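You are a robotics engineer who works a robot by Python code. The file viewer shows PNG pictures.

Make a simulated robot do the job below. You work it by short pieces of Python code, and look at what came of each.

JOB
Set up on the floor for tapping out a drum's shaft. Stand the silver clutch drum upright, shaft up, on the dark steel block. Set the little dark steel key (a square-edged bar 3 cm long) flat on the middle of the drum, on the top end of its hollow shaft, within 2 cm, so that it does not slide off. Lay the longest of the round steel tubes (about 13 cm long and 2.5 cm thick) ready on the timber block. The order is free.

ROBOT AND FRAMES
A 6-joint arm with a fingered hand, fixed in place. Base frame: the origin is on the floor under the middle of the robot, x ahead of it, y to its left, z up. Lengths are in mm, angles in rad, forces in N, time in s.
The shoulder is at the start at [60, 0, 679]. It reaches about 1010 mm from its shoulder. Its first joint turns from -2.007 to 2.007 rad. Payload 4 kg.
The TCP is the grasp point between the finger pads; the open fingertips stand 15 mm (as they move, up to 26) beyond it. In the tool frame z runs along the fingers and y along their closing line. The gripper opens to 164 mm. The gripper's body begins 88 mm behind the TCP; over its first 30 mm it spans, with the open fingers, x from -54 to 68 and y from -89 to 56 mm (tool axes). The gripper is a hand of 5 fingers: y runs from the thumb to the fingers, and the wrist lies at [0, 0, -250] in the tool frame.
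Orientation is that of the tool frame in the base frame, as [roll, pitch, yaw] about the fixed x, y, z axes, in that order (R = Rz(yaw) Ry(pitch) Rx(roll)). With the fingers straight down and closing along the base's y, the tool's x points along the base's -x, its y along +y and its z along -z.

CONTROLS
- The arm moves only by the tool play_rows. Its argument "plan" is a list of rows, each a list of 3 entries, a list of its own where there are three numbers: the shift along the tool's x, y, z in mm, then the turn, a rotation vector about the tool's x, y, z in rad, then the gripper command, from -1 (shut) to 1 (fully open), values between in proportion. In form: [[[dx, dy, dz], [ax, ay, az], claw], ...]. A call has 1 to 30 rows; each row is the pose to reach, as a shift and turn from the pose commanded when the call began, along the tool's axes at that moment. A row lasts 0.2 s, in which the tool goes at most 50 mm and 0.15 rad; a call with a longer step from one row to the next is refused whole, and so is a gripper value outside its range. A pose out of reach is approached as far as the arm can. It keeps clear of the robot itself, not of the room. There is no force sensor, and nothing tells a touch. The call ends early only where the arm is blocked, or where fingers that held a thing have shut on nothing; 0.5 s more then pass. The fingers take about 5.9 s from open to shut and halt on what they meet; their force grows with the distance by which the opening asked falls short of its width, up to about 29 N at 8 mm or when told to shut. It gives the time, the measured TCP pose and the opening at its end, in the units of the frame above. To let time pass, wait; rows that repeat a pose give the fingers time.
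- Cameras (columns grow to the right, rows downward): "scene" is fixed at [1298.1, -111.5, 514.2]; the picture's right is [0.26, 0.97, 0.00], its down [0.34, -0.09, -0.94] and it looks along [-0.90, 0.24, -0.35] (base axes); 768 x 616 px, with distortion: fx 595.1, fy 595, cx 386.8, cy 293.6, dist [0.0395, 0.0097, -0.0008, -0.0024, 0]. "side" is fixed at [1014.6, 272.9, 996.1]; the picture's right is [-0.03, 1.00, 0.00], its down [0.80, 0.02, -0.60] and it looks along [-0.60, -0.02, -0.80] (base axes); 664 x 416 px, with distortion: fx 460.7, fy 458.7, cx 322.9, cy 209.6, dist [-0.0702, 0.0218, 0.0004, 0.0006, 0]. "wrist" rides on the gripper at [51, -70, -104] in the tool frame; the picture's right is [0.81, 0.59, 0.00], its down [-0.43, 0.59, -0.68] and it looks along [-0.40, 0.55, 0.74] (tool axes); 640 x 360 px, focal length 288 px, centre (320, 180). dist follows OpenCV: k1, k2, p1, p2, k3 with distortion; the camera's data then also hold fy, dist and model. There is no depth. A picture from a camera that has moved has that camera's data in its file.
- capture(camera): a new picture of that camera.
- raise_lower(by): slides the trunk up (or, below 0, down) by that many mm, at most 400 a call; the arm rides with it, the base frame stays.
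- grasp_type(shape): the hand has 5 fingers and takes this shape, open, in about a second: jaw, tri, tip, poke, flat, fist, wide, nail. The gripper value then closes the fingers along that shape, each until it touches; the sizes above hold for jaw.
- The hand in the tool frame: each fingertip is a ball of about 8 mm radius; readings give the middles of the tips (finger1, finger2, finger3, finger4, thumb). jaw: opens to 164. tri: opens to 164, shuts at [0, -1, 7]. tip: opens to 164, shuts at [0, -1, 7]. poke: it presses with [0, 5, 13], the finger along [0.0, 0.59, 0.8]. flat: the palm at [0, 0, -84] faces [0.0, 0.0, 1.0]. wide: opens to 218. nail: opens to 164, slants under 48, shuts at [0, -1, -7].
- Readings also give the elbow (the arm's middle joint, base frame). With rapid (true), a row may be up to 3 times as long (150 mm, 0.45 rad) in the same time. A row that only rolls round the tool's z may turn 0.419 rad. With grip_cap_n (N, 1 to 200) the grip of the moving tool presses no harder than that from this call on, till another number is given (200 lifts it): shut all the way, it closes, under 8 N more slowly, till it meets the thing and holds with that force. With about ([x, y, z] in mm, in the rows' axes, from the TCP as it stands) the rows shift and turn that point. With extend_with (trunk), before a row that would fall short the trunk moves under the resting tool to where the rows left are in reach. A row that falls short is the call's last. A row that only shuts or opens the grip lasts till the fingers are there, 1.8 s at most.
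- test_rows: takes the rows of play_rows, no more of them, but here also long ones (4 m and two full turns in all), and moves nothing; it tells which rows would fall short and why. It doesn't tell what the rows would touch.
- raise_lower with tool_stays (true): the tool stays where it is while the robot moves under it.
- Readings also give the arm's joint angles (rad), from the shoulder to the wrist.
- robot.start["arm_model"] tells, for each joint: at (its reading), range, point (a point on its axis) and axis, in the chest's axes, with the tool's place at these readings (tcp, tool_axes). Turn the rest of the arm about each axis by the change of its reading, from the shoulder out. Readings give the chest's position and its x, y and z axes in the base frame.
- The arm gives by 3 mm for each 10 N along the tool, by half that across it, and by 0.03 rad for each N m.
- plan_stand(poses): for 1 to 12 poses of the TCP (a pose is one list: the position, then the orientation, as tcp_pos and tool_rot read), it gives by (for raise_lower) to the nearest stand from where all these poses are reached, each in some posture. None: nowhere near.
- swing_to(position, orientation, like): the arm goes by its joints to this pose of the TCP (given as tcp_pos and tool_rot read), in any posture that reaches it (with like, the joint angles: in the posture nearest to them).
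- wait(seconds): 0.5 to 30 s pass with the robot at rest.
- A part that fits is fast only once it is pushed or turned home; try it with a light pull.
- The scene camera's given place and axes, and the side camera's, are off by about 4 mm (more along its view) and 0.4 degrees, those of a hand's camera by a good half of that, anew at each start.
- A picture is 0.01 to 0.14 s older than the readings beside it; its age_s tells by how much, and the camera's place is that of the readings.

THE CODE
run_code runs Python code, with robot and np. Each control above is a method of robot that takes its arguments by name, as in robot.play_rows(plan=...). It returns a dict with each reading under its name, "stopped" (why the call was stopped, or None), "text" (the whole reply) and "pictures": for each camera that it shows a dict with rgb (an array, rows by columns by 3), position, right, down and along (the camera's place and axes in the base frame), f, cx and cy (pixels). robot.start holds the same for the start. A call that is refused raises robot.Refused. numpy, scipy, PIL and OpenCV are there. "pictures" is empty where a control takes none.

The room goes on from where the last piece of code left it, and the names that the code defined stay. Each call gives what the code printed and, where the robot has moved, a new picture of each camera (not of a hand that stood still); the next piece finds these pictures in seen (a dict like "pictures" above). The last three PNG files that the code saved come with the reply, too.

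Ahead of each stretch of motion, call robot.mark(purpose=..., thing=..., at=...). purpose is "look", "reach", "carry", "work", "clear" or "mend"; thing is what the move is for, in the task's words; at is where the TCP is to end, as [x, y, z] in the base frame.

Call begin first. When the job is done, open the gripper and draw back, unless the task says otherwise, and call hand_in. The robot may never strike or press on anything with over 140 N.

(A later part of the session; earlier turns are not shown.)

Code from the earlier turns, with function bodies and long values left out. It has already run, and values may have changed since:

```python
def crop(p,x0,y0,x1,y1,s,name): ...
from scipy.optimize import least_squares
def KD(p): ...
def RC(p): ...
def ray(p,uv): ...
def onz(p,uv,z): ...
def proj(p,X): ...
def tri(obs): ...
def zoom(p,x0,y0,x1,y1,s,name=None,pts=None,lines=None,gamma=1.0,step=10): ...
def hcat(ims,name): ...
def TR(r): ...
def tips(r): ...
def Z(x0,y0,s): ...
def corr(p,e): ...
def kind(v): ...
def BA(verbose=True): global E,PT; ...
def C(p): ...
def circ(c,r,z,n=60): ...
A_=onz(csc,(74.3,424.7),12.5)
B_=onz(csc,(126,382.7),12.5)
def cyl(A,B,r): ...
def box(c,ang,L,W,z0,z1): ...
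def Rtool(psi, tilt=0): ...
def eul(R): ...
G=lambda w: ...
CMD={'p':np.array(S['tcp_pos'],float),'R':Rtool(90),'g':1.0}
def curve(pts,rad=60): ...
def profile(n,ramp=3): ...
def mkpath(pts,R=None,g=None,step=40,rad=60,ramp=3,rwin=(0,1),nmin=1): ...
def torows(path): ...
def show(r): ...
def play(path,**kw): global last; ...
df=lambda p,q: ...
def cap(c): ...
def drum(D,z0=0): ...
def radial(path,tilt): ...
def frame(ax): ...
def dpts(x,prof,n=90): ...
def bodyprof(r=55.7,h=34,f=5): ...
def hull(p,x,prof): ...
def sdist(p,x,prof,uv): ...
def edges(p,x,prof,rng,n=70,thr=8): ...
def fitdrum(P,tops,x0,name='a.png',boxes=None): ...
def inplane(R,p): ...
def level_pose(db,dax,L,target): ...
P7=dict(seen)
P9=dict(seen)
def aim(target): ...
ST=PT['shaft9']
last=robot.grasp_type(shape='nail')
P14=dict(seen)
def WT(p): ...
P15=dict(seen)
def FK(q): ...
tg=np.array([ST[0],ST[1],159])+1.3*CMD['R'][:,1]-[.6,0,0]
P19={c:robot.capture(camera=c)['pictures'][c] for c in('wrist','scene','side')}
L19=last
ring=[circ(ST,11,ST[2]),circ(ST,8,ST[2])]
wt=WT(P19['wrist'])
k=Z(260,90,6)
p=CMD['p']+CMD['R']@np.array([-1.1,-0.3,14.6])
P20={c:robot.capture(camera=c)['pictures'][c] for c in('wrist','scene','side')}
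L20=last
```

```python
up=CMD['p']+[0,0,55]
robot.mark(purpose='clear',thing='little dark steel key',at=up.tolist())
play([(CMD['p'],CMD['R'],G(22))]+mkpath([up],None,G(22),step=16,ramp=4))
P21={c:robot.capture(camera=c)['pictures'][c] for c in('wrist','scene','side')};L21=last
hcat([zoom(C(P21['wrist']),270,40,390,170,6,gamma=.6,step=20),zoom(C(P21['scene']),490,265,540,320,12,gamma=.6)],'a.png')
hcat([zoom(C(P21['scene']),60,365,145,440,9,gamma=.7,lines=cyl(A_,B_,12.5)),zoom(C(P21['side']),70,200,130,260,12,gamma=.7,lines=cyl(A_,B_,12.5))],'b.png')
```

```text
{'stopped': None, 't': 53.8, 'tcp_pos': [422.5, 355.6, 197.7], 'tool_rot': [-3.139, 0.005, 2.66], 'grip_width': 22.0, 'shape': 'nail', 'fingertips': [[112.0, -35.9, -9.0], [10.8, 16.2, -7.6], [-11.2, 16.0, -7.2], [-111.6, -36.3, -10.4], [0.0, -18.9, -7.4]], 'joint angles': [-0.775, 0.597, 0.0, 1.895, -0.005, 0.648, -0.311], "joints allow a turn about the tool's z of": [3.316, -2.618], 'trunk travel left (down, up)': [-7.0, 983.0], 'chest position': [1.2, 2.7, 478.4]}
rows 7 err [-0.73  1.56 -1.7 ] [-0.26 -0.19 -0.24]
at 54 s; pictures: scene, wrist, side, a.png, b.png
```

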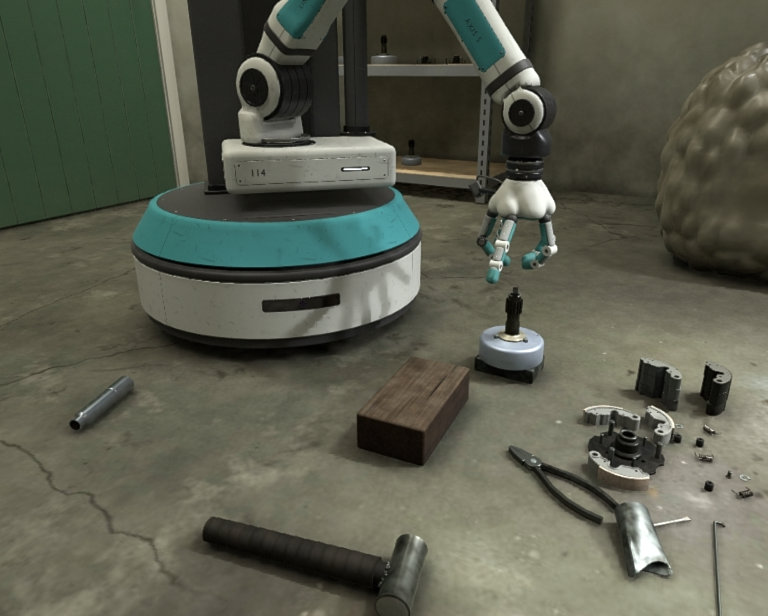

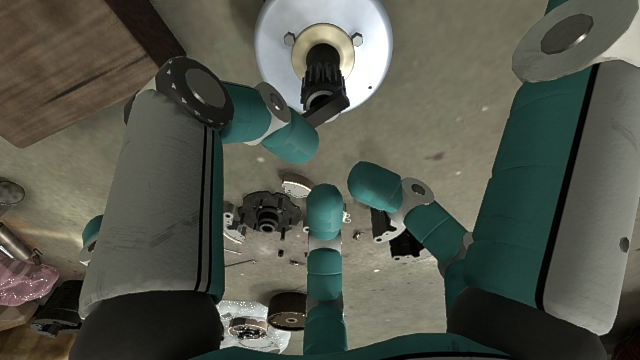

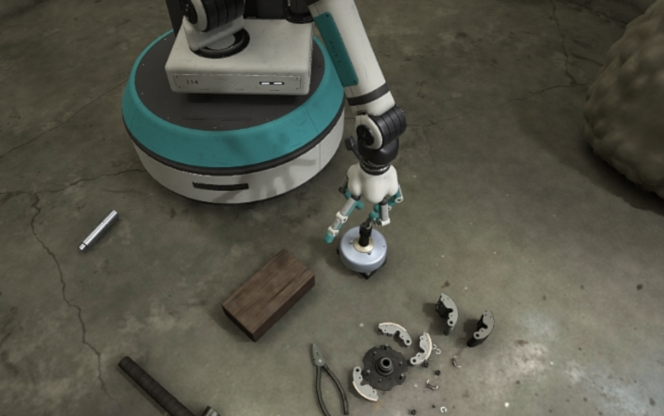

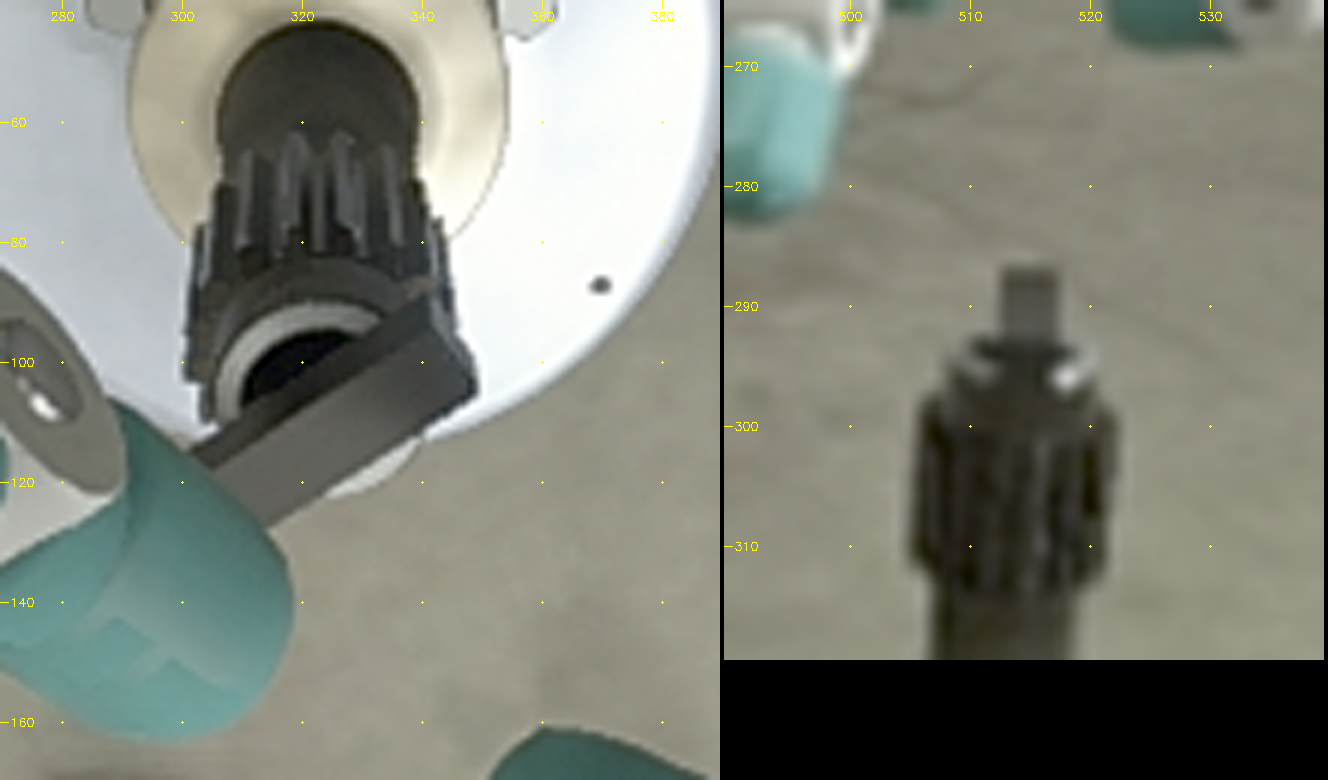

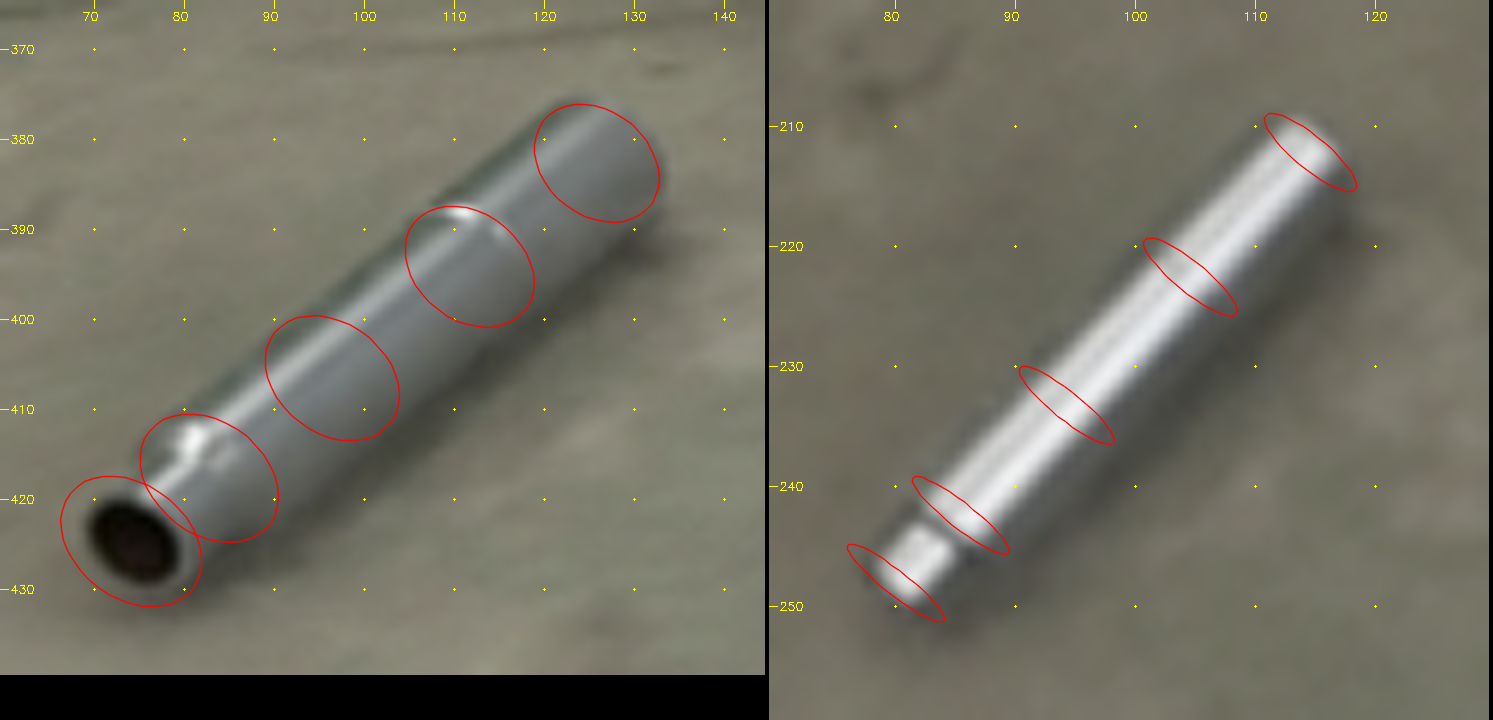

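```python
hcat([zoom(C(P7['wrist']),0,200,110,310,5,gamma=.7,step=20),zoom(C(P21['wrist']),0,170,110,310,4,gamma=.7,step=20),zoom(C(P9['wrist']),0,190,80,330,4,gamma=.7,step=20)],'a.png')
hcat([zoom(C(P14['wrist']),0,240,110,360,5,gamma=.7,step=20),zoom(C(P15['wrist']),0,240,110,360,5,gamma=.7,step=20)],'b.png')
print(onz(C(P7['wrist']),(52,256),15),onz(C(P7['wrist']),(0,247),15),onz(C(P9['wrist']),(15,280),15))
TU=np.array([369.0,-330.3,12.5]);ta=-26.2
Rt=Rtool(ta+90)
path=mkpath([[560,10,190],[TU[0]+15,TU[1]+25,120],[TU[0],TU[1],68]],Rt,G(52),step=44,rad=220,ramp=4)
print(len(path),robot.test_rows(plan=torows(path))['text'])
ft=np.array([[112,-36,-9],[-112,-36,-9],[0,-90,7],[53,73,7],[-53,73,7],[70,-97,-104]])
print(min(np.hypot(*(p+ft@R.T)[:,:2].T).min() for p,R,g in path));print(np.array([p for p,_,_ in path]))
```

```text
[981.39  59.38  15.  ] [910.02  17.91  15.  ] [ 982.7  -125.64   15.  ]
21 every row is in reach
fingertips at the last pose, as now bent (base frame): [[254.0, -313.0, 76.0], [366.0, -310.0, 75.0], [386.0, -320.0, 75.0], [454.0, -411.0, 79.0], [361.0, -346.0, 74.0]]
374.10013966911066
[[ 426.06  346.91  199.21]
 [ 432.94  329.61  198.73]
 [ 443.86  302.13  197.98]
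 [ 458.83  264.47  196.95]
 [ 475.02  223.76  195.84]
 [ 490.39  182.75  194.53]
 [ 503.22  140.9   192.61]
 [ 512.81   98.24  189.94]
 [ 518.57   54.96  186.43]
 [ 519.61   11.41  181.92]
 [ 515.45  -31.83  176.39]
 [ 505.55  -73.96  169.82]
 [ 489.89 -114.14  162.27]
 [ 469.54 -152.06  154.02]
 [ 448.6  -189.55  145.29]
 [ 427.82 -226.69  134.83]
 [ 407.37 -263.12  121.66]
 [ 389.14 -295.41  105.35]
 [ 377.05 -316.58   88.72]
 [ 370.97 -327.01   74.64]
 [ 369.   -330.3    68.  ]]
at 54 s; pictures: scene, wrist, side, a.png, b.png
```

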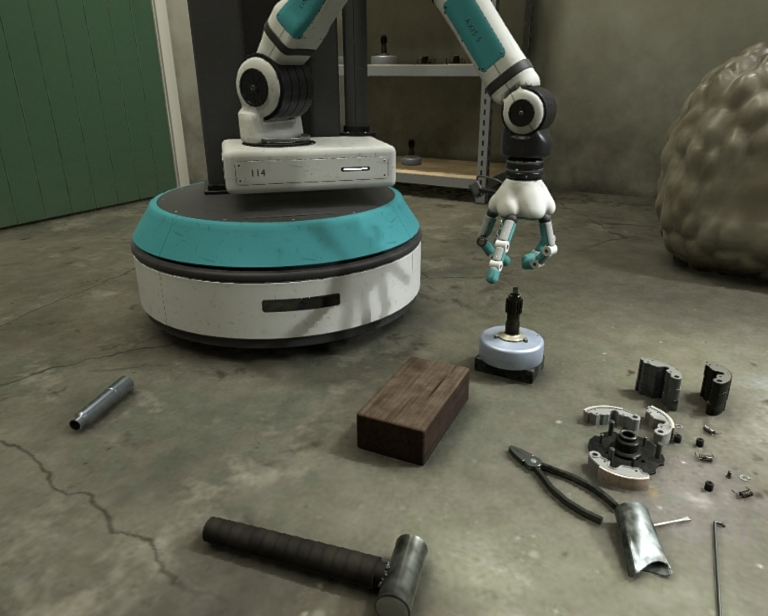

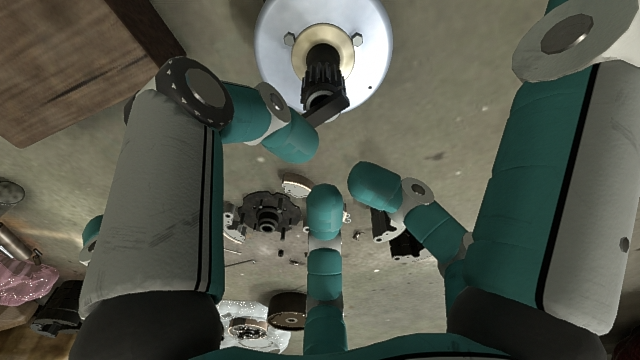

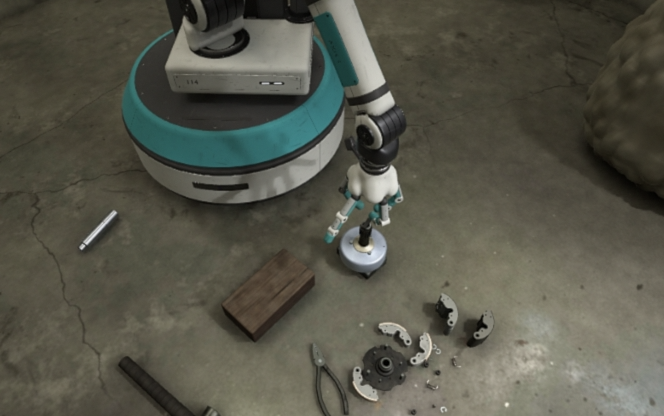

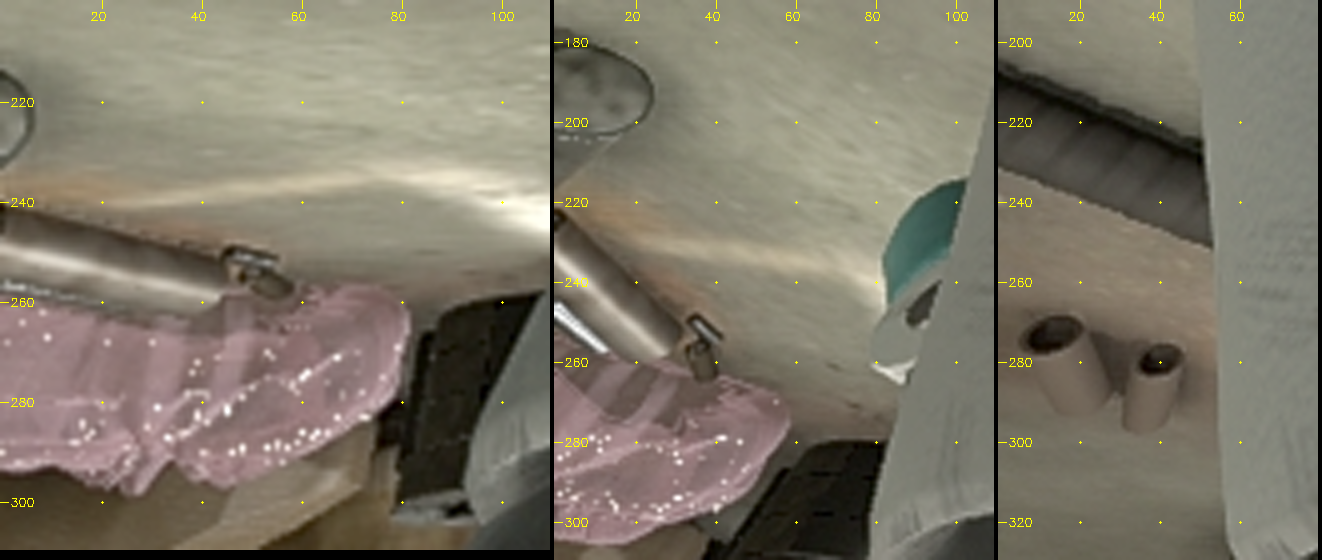

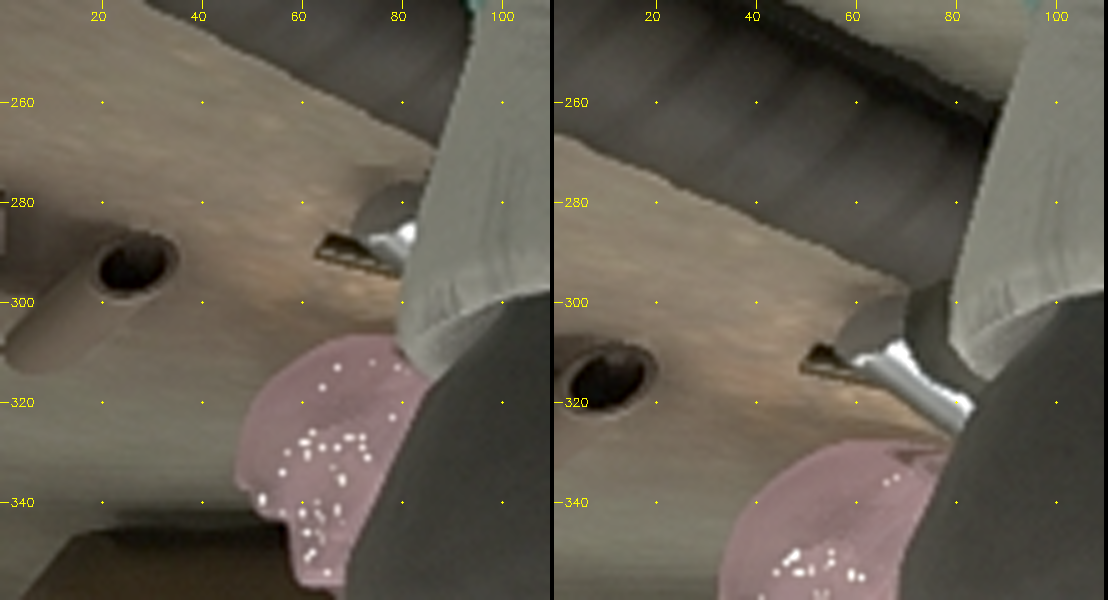

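```python
robot.mark(purpose='reach',thing='longest round steel tube',at=[369,-330,17])
last=robot.grasp_type(shape='tri')
play(path,grip_cap_n=200)
P22={c:robot.capture(camera=c)['pictures'][c] for c in('wrist','scene','side')};L22=last
zoom(C(P22['wrist']),180,20,480,220,4,'a.png',gamma=.7,step=20,lines=cyl(A_,B_,12.5))
```

```text
{'stopped': None, 't': 59.3, 'tcp_pos': [367.3, -330.4, 67.3], 'tool_rot': [-3.139, -0.001, 2.68], 'grip_width': 51.1, 'shape': 'tri', 'fingertips': [[112.0, -35.9, -9.0], [18.8, 27.3, 6.1], [-18.5, 27.5, 7.2], [-111.8, -36.8, -10.0], [0.5, -34.5, 7.3]], 'joint angles': [0.822, 0.824, 0.0, 1.995, -0.003, 0.321, -1.929], "joints allow a turn about the tool's z of": [4.887, -1.047], 'trunk travel left (down, up)': [-7.0, 983.0], 'chest position': [1.1, -1.0, 478.7]}
rows 21 err [-1.7 -0.1 -0.7] [-0.11  0.12 -0.25]
at 59 s; pictures: scene, wrist, side, a.png
```

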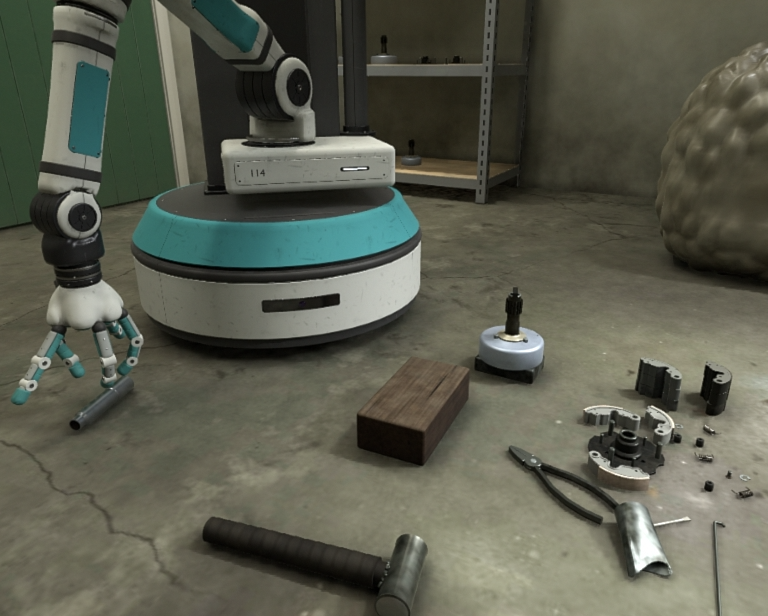

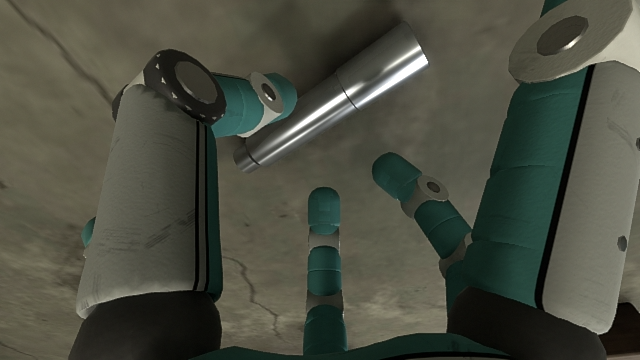

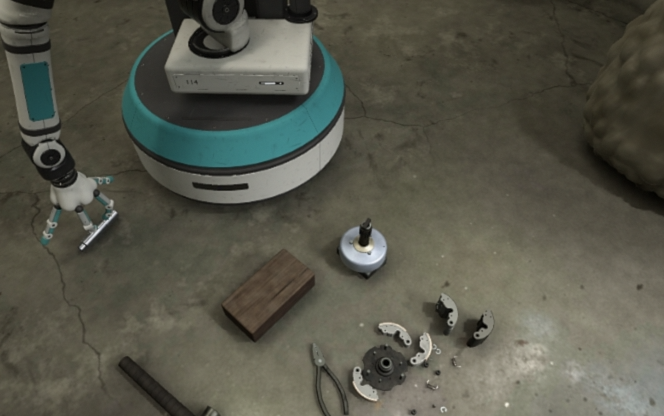

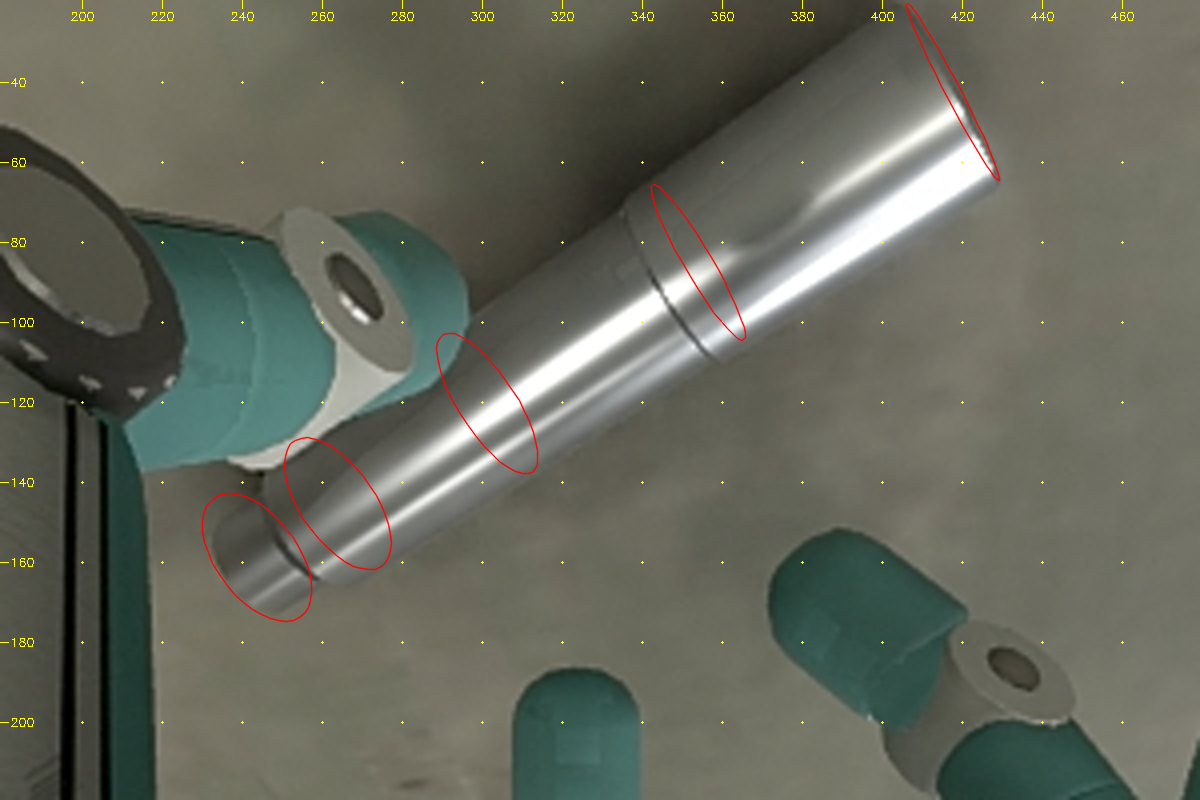

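```python
p=np.array([368.6,-328.6,16.0])+[0.8,0,0]
path=mkpath([p],None,G(44),step=14)
play(path+[(p,CMD['R'],-1)],grip_cap_n=20)
P23={c:robot.capture(camera=c)['pictures'][c] for c in('wrist','scene','side')};L23=last;C23=CMD['p'].copy()
hcat([zoom(C(P23['wrist']),180,40,500,260,3,gamma=.7,step=20),zoom(C(P23['scene']),50,355,150,445,7,gamma=.7)],'a.png')
```

```text
{'stopped': None, 't': 62.4, 'tcp_pos': [369.8, -327.7, 14.6], 'tool_rot': [-3.139, -0.001, 2.682], 'grip_width': 25.9, 'shape': 'tri', 'fingertips': [[102.3, -32.2, -2.1], [7.6, 16.5, 4.6], [-8.0, 16.0, 5.4], [-101.5, -33.3, -2.5], [-0.3, -18.5, 5.5]], 'joint angles': [0.812, 0.965, 0.0, 1.925, -0.021, 0.248, -1.901], "joints allow a turn about the tool's z of": [4.887, -1.047], 'trunk travel left (down, up)': [-7.0, 983.0], 'chest position': [1.1, -1.1, 478.7]}
rows 7 err [ 0.4  0.9 -1.4] [-0.11  0.12 -0.13]
at 62 s; pictures: scene, wrist, side, a.png
```

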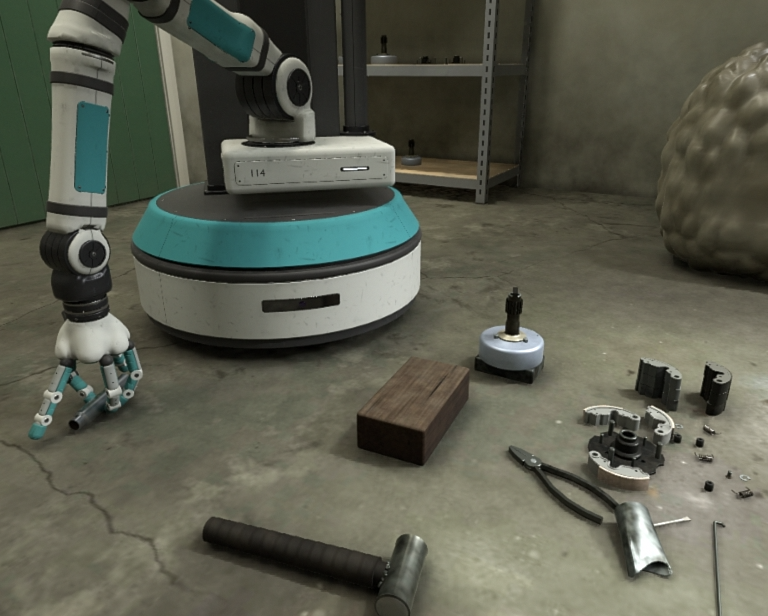

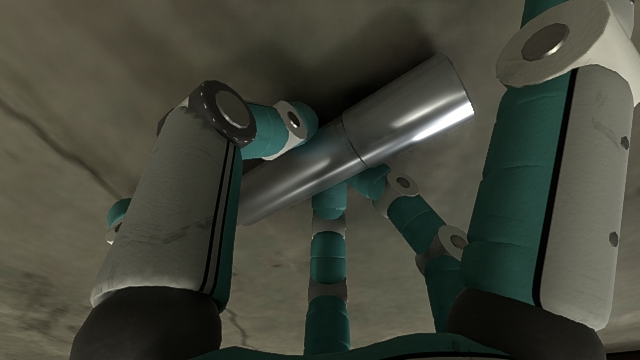

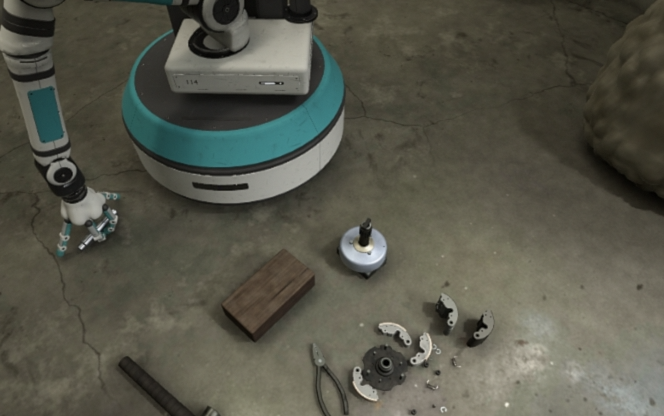

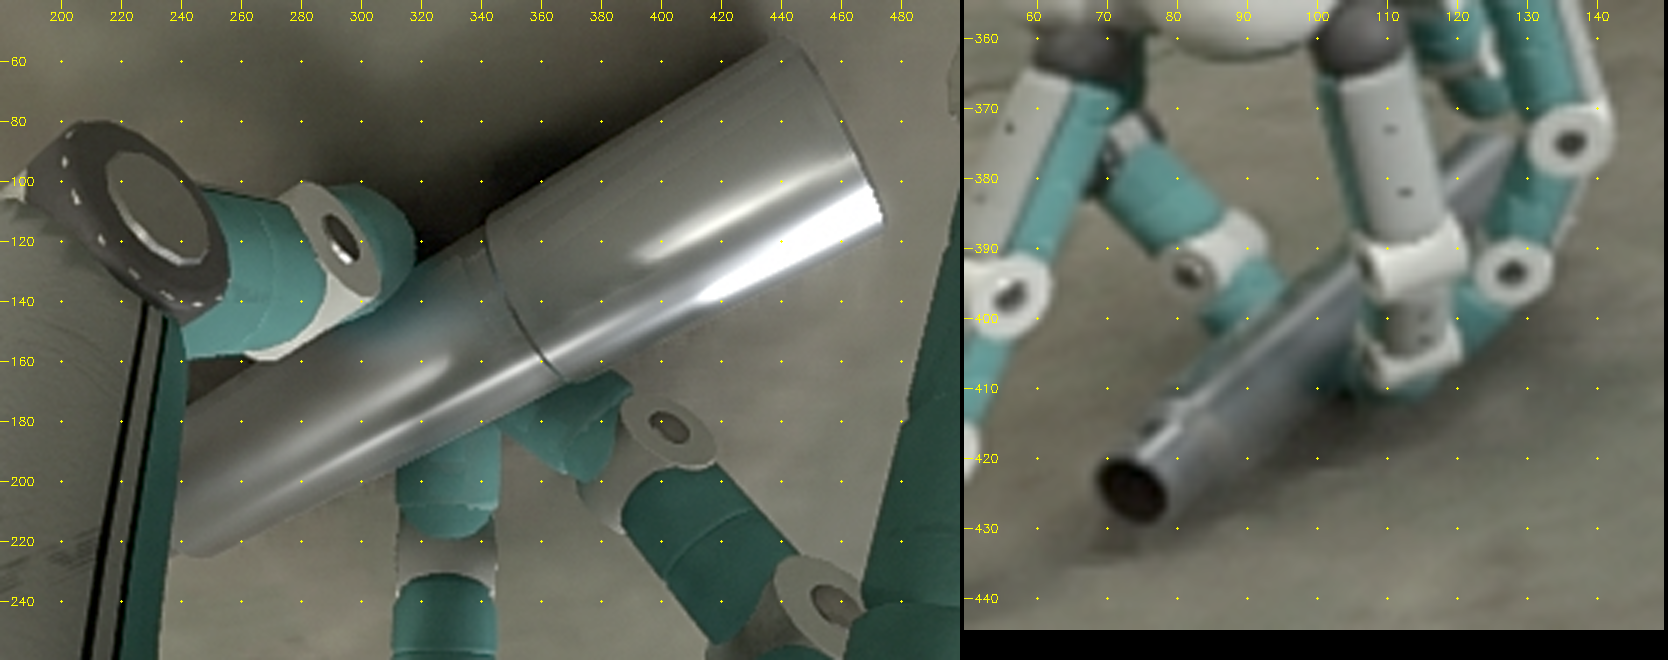

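```python
TC=np.mean([PT[k] for k in('tb_back','tb_right','tb_front','tb_left')],0);Rl=Rtool(49.3)
tg=np.array([TC[0],TC[1],76.3])+1.5*Rl[:,1];print(tg)
robot.mark(purpose='carry',thing='longest round steel tube',at=tg.tolist())
path=mkpath([CMD['p']+[0,0,95],[515,-70,135],tg+[0,0,58],tg+[0,0,14]],Rl,step=34,rad=90,ramp=5)
print(min(np.hypot(*(p+ft@R.T)[:,:2].T).min() for p,R,g in path));print(np.array([p for p,_,_ in path])[-9:])
play(path)
P24={c:robot.capture(camera=c)['pictures'][c] for c in('wrist','scene','side')};L24=last
hcat([zoom(C(P24['wrist']),180,40,500,260,3,gamma=.7,step=20),zoom(C(P24['scene']),360,330,470,430,7,gamma=.7)],'a.png')
```

```text
[544.54 139.69  76.3 ]
370.13418192653216
[[520.4  -19.99 134.46]
 [526.45  11.78 134.71]
 [531.03  43.79 134.62]
 [535.54  75.79 133.57]
 [539.72 105.45 128.66]
 [542.75 126.98 118.97]
 [544.26 137.69 105.57]
 [544.54 139.68  94.83]
 [544.54 139.69  90.3 ]]
{'stopped': None, 't': 67.3, 'tcp_pos': [543.5, 140.5, 89.4], 'tool_rot': [3.138, -0.001, 2.433], 'grip_width': 24.5, 'shape': 'tri', 'fingertips': [[90.6, -29.6, 4.0], [11.7, 12.5, 4.9], [-10.8, 13.3, 4.8], [-94.8, -31.1, 2.9], [-0.3, -18.5, 5.5]], 'joint angles': [-0.279, 0.838, 0.0, 1.845, 0.01, 0.456, -0.593], "joints allow a turn about the tool's z of": [3.491, -2.443], 'trunk travel left (down, up)': [-7.0, 983.0], 'chest position': [0.7, 1.7, 477.8]}
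rows 23 err [-1.04  0.81 -0.9 ] [ 0.19 -0.09  0.1 ]
at 67 s; pictures: scene, wrist, side, a.png
```

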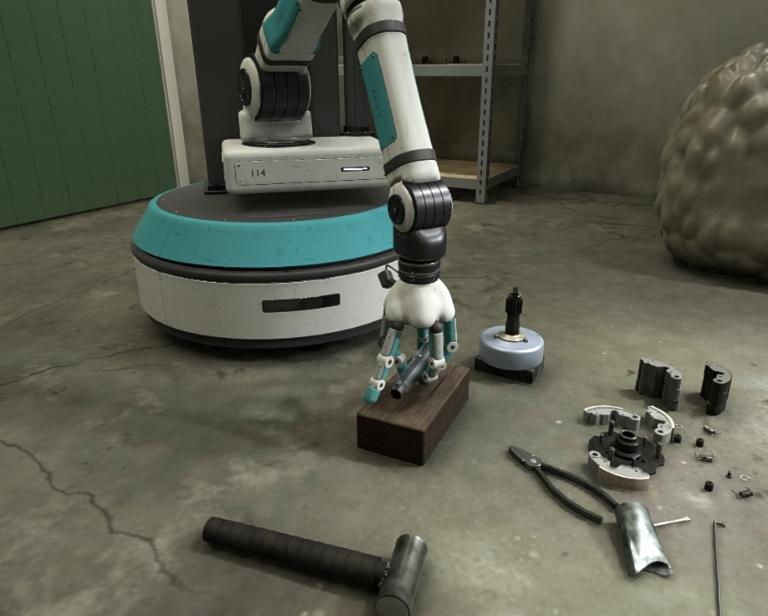

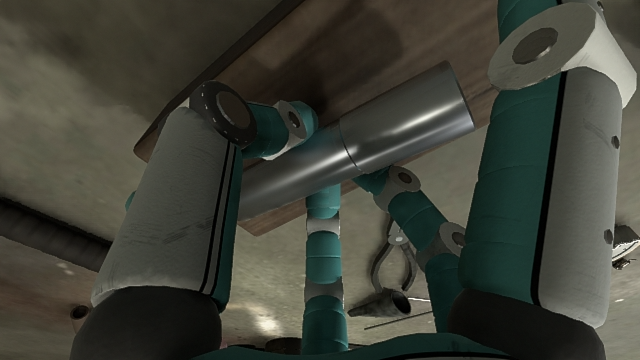

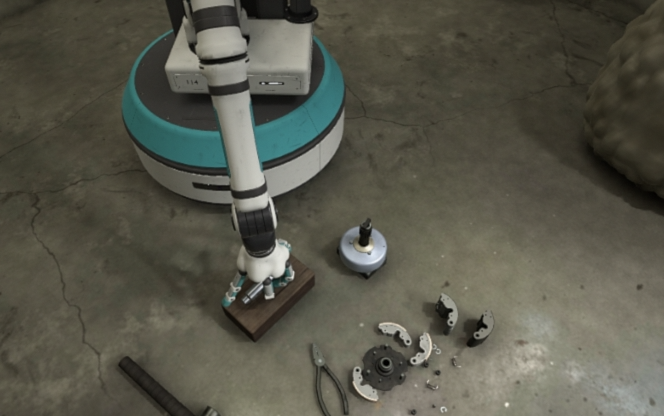

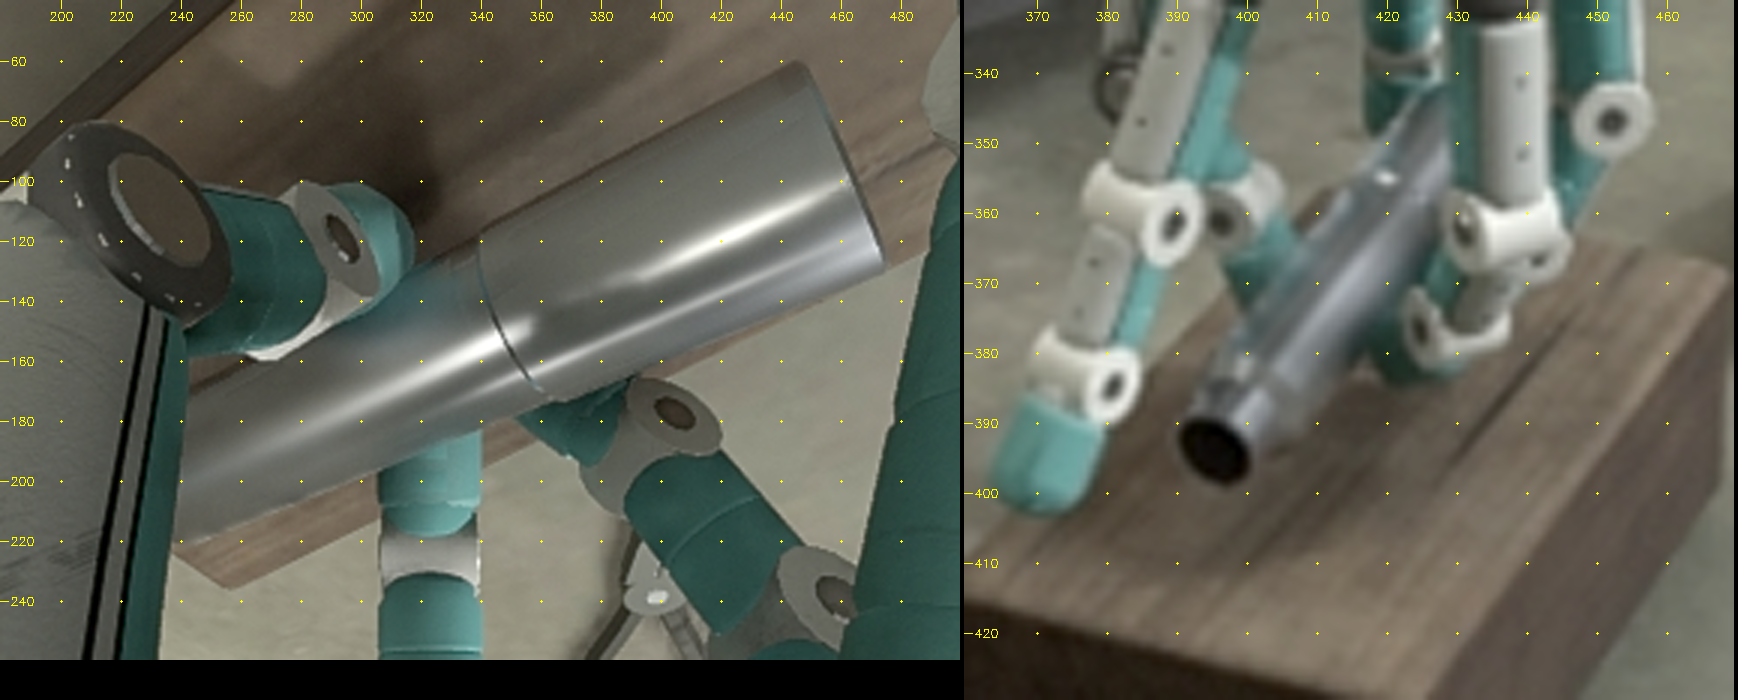

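```python
def linedist(p,uv,A,B):
    o,d=ray(p,uv);n=np.cross(d,B-A);return abs((o-A)@n)/np.linalg.norm(n)
k=Z(180,20,4);w=C(P22['wrist'])
print('ref radii',[round(linedist(w,k(*q),A_,B_),1) for q in((905,3),(1000,181),(625,207),(722,362),(335,587),(480,310))])
k=Z(180,40,3);w=C(P24['wrist'])
sil=[((797,60),12.7),((886,268),12.7),((482,232),12.7),((556,402),12.7),((192,388),12.3),((176,541),12.3),((420,267),12.3),((380,470),12.3)]
def res(x):
    A,B=x[:3],x[3:];r=[(linedist(w,k(*q),A,B)-rr)/.3 for q,rr in sil]
    r+=list((proj(C(P24['scene']),A)[0]-(395.3,394))/.7);r+=list((proj(w,B)[0]-k(843,164))/4);r.append((np.linalg.norm(A-B)-128.5));return r
s=least_squares(res,[592,97,86,495,181,90]);A2,B2=s.x[:3],s.x[3:];print(A2,B2,s.fun)
e=B2-A2;print('slope',np.degrees(np.arcsin(e[2]/np.linalg.norm(e))),'az',np.degrees(np.arctan2(e[1],e[0])));print(tips(last))
hcat([zoom(C(P24['scene']),360,330,470,430,7,gamma=.7,lines=cyl(A2,B2,12.5)),zoom(C(P24['side']),215,240,320,340,7,gamma=.7,lines=cyl(A2,B2,12.5))],'a.png')
```

```text
ref radii [np.float64(12.6), np.float64(12.7), np.float64(12.2), np.float64(13.6), np.float64(11.4), np.float64(12.2)]
[591.6   91.67  82.82] [495.51 174.96  99.41] [ 1.35 -1.02 -0.99  0.72 -1.75 -3.32 -0.71  1.65  0.8   1.03  0.4   0.13
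 -0.26]
slope 7.433552016977572 az 139.08273273195633
[[455.45 177.    85.38]
 [542.76 157.62  84.56]
 [560.36 143.59  84.64]
 [595.25  55.2   86.29]
 [531.7  126.28  83.83]]
at 67 s; pictures: a.png
```

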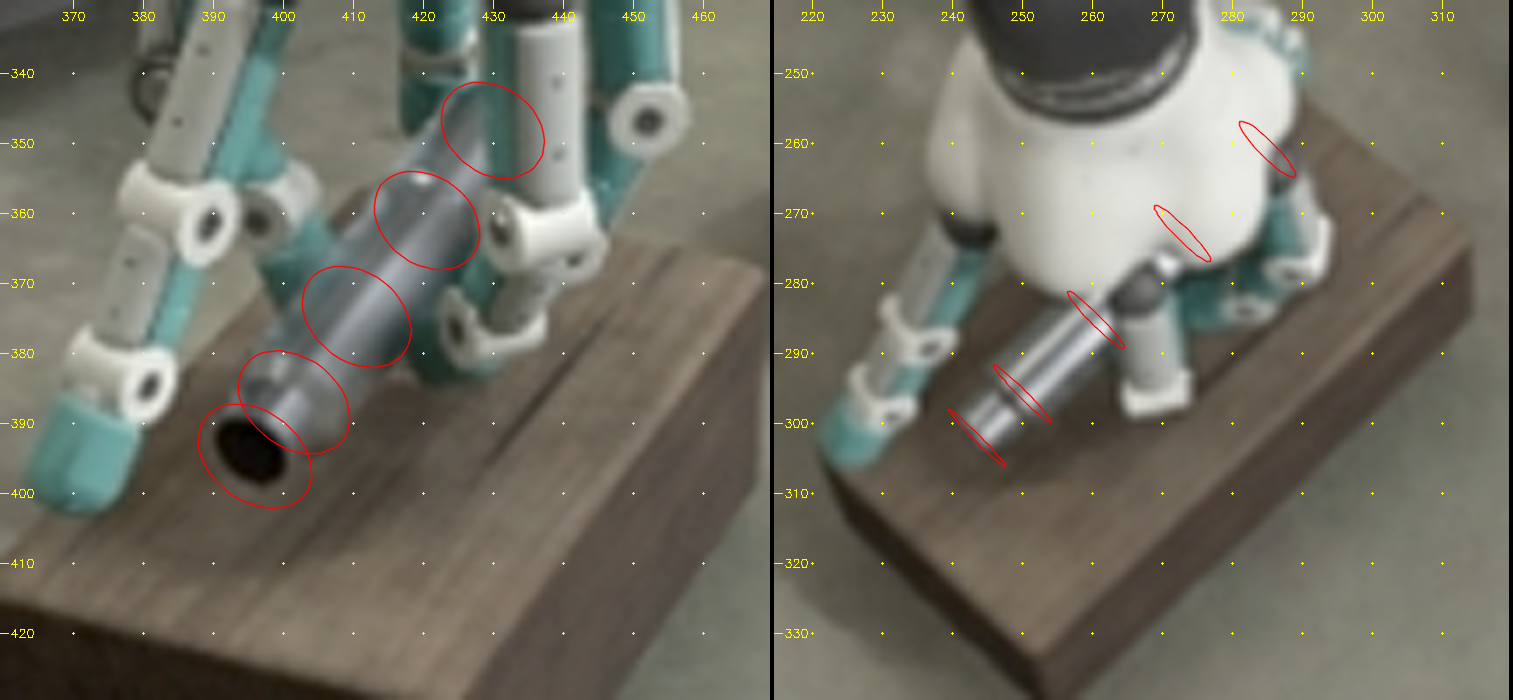

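```python
p=CMD['p']+[2,2.5,-15.5]
path=mkpath([p+[0,0,7],p],step=4.5,rad=5)
play(path)
robot.mark(purpose='clear',thing='longest round steel tube',at=p.tolist())
play([(p,CMD['R'],G(32))])
P25={c:robot.capture(camera=c)['pictures'][c] for c in('wrist','scene','side')};L25=last
hcat([zoom(C(P25['wrist']),180,20,500,260,3,gamma=.7,step=20),zoom(C(P25['scene']),350,330,470,430,7,gamma=.7)],'a.png')
```

```text
{'stopped': None, 't': 69.0, 'tcp_pos': [546.7, 142.8, 74.7], 'tool_rot': [3.139, -0.001, 2.435], 'grip_width': 11.5, 'shape': 'tri', 'fingertips': [[90.6, -29.6, 4.0], [10.7, 3.1, 1.5], [-10.9, 3.2, 1.9], [-94.8, -31.1, 2.9], [-0.1, 1.9, -4.1]], 'joint angles': [-0.283, 0.88, 0.0, 1.815, 0.007, 0.443, -0.586], "joints allow a turn about the tool's z of": [3.491, -2.443], 'trunk travel left (down, up)': [-7.0, 983.0], 'chest position': [0.7, 1.7, 477.8]}
rows 6 err [ 0.16  0.61 -0.1 ] [ 0.15 -0.05  0.22]
{'stopped': None, 't': 70.3, 'tcp_pos': [548.4, 143.4, 75.9], 'tool_rot': [3.139, 0.0, 2.435], 'grip_width': 32.5, 'shape': 'tri', 'fingertips': [[110.9, -35.8, -8.6], [15.1, 20.1, 7.3], [-14.4, 21.5, 7.3], [-113.6, -37.2, -11.1], [0.0, -25.2, 6.8]], 'joint angles': [-0.284, 0.878, 0.0, 1.813, 0.007, 0.447, -0.586], "joints allow a turn about the tool's z of": [3.491, -2.443], 'trunk travel left (down, up)': [-7.0, 983.0], 'chest position': [0.5, 1.7, 477.8]}
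rows 1 err [1.86 1.21 1.1 ] [ 0.11 -0.1   0.22]
at 70 s; pictures: scene, wrist, side, a.png
```

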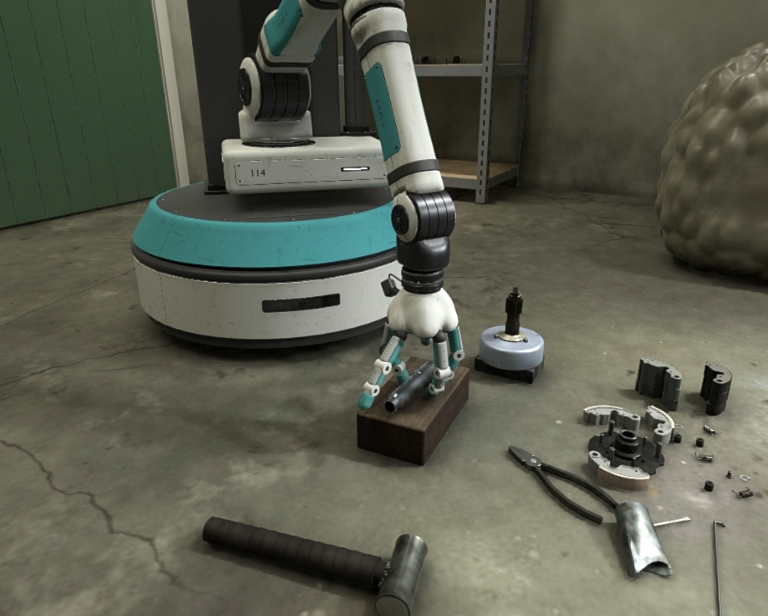

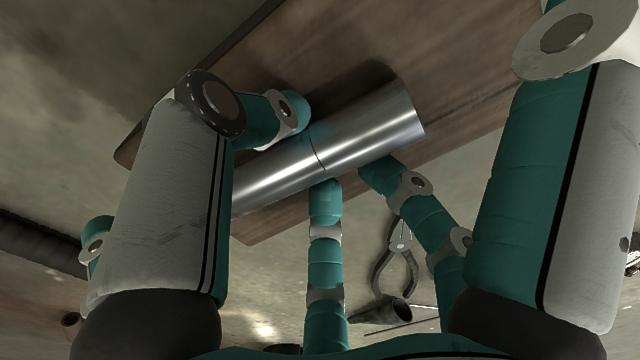

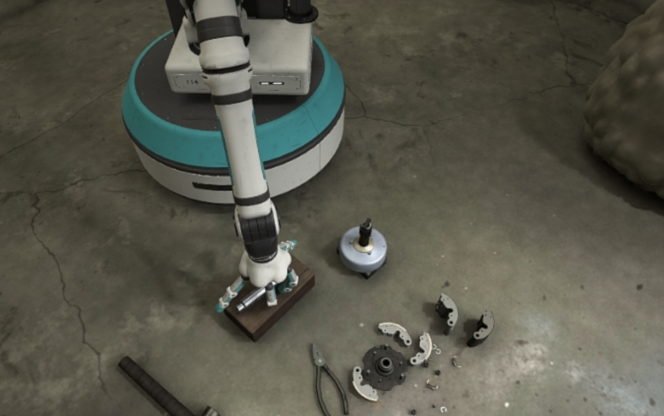

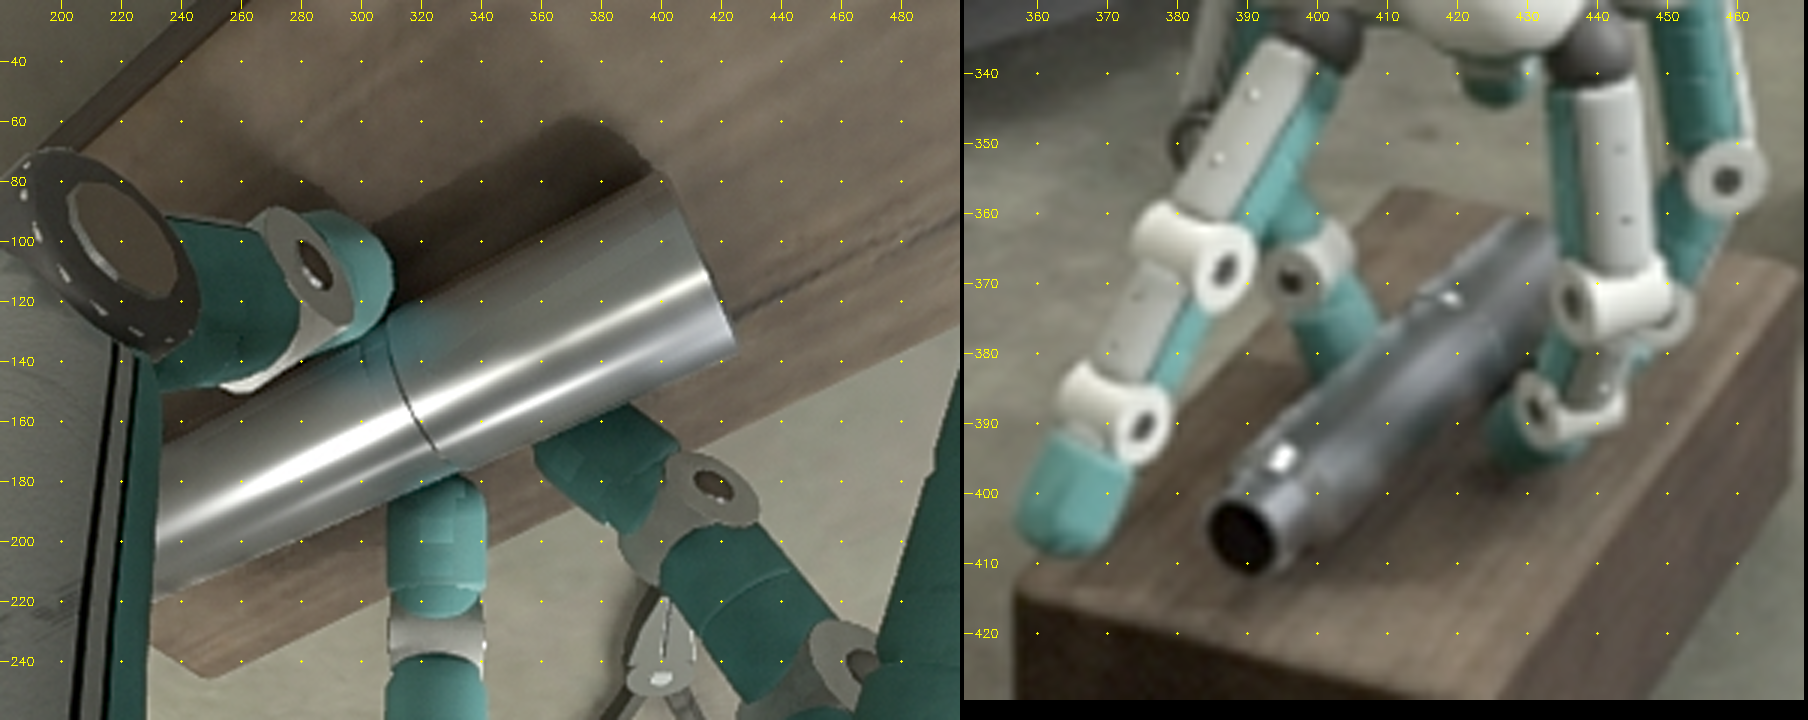

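```python
robot.wait(seconds=0.5)
wa=robot.capture(camera='wrist')['pictures']['wrist']
play([(CMD['p'],CMD['R'],G(52))])
wb=robot.capture(camera='wrist')['pictures']['wrist']
robot.wait(seconds=1.5)
wc=robot.capture(camera='wrist')['pictures']['wrist']
hcat([zoom(C(w),350,60,450,170,4,gamma=.7,step=10) for w in (P25['wrist'],wa,wb,wc)],'a.png')
```

```text
{'stopped': None, 't': 71.9, 'tcp_pos': [546.7, 142.6, 73.8], 'tool_rot': [3.139, -0.001, 2.435], 'grip_width': 49.6, 'shape': 'tri', 'fingertips': [[107.3, -35.0, -6.9], [13.8, 20.6, 2.6], [-14.5, 19.3, 3.7], [-110.6, -34.5, -8.2], [0.2, -26.0, 2.8]], 'joint angles': [-0.283, 0.88, 0.0, 1.815, 0.009, 0.443, -0.588], "joints allow a turn about the tool's z of": [3.491, -2.443], 'trunk travel left (down, up)': [-7.0, 983.0], 'chest position': [0.6, 1.7, 477.7]}
rows 1 err [ 0.16  0.41 -1.  ] [ 0.15 -0.05  0.22]
at 73 s; pictures: scene, wrist, side, a.png
```

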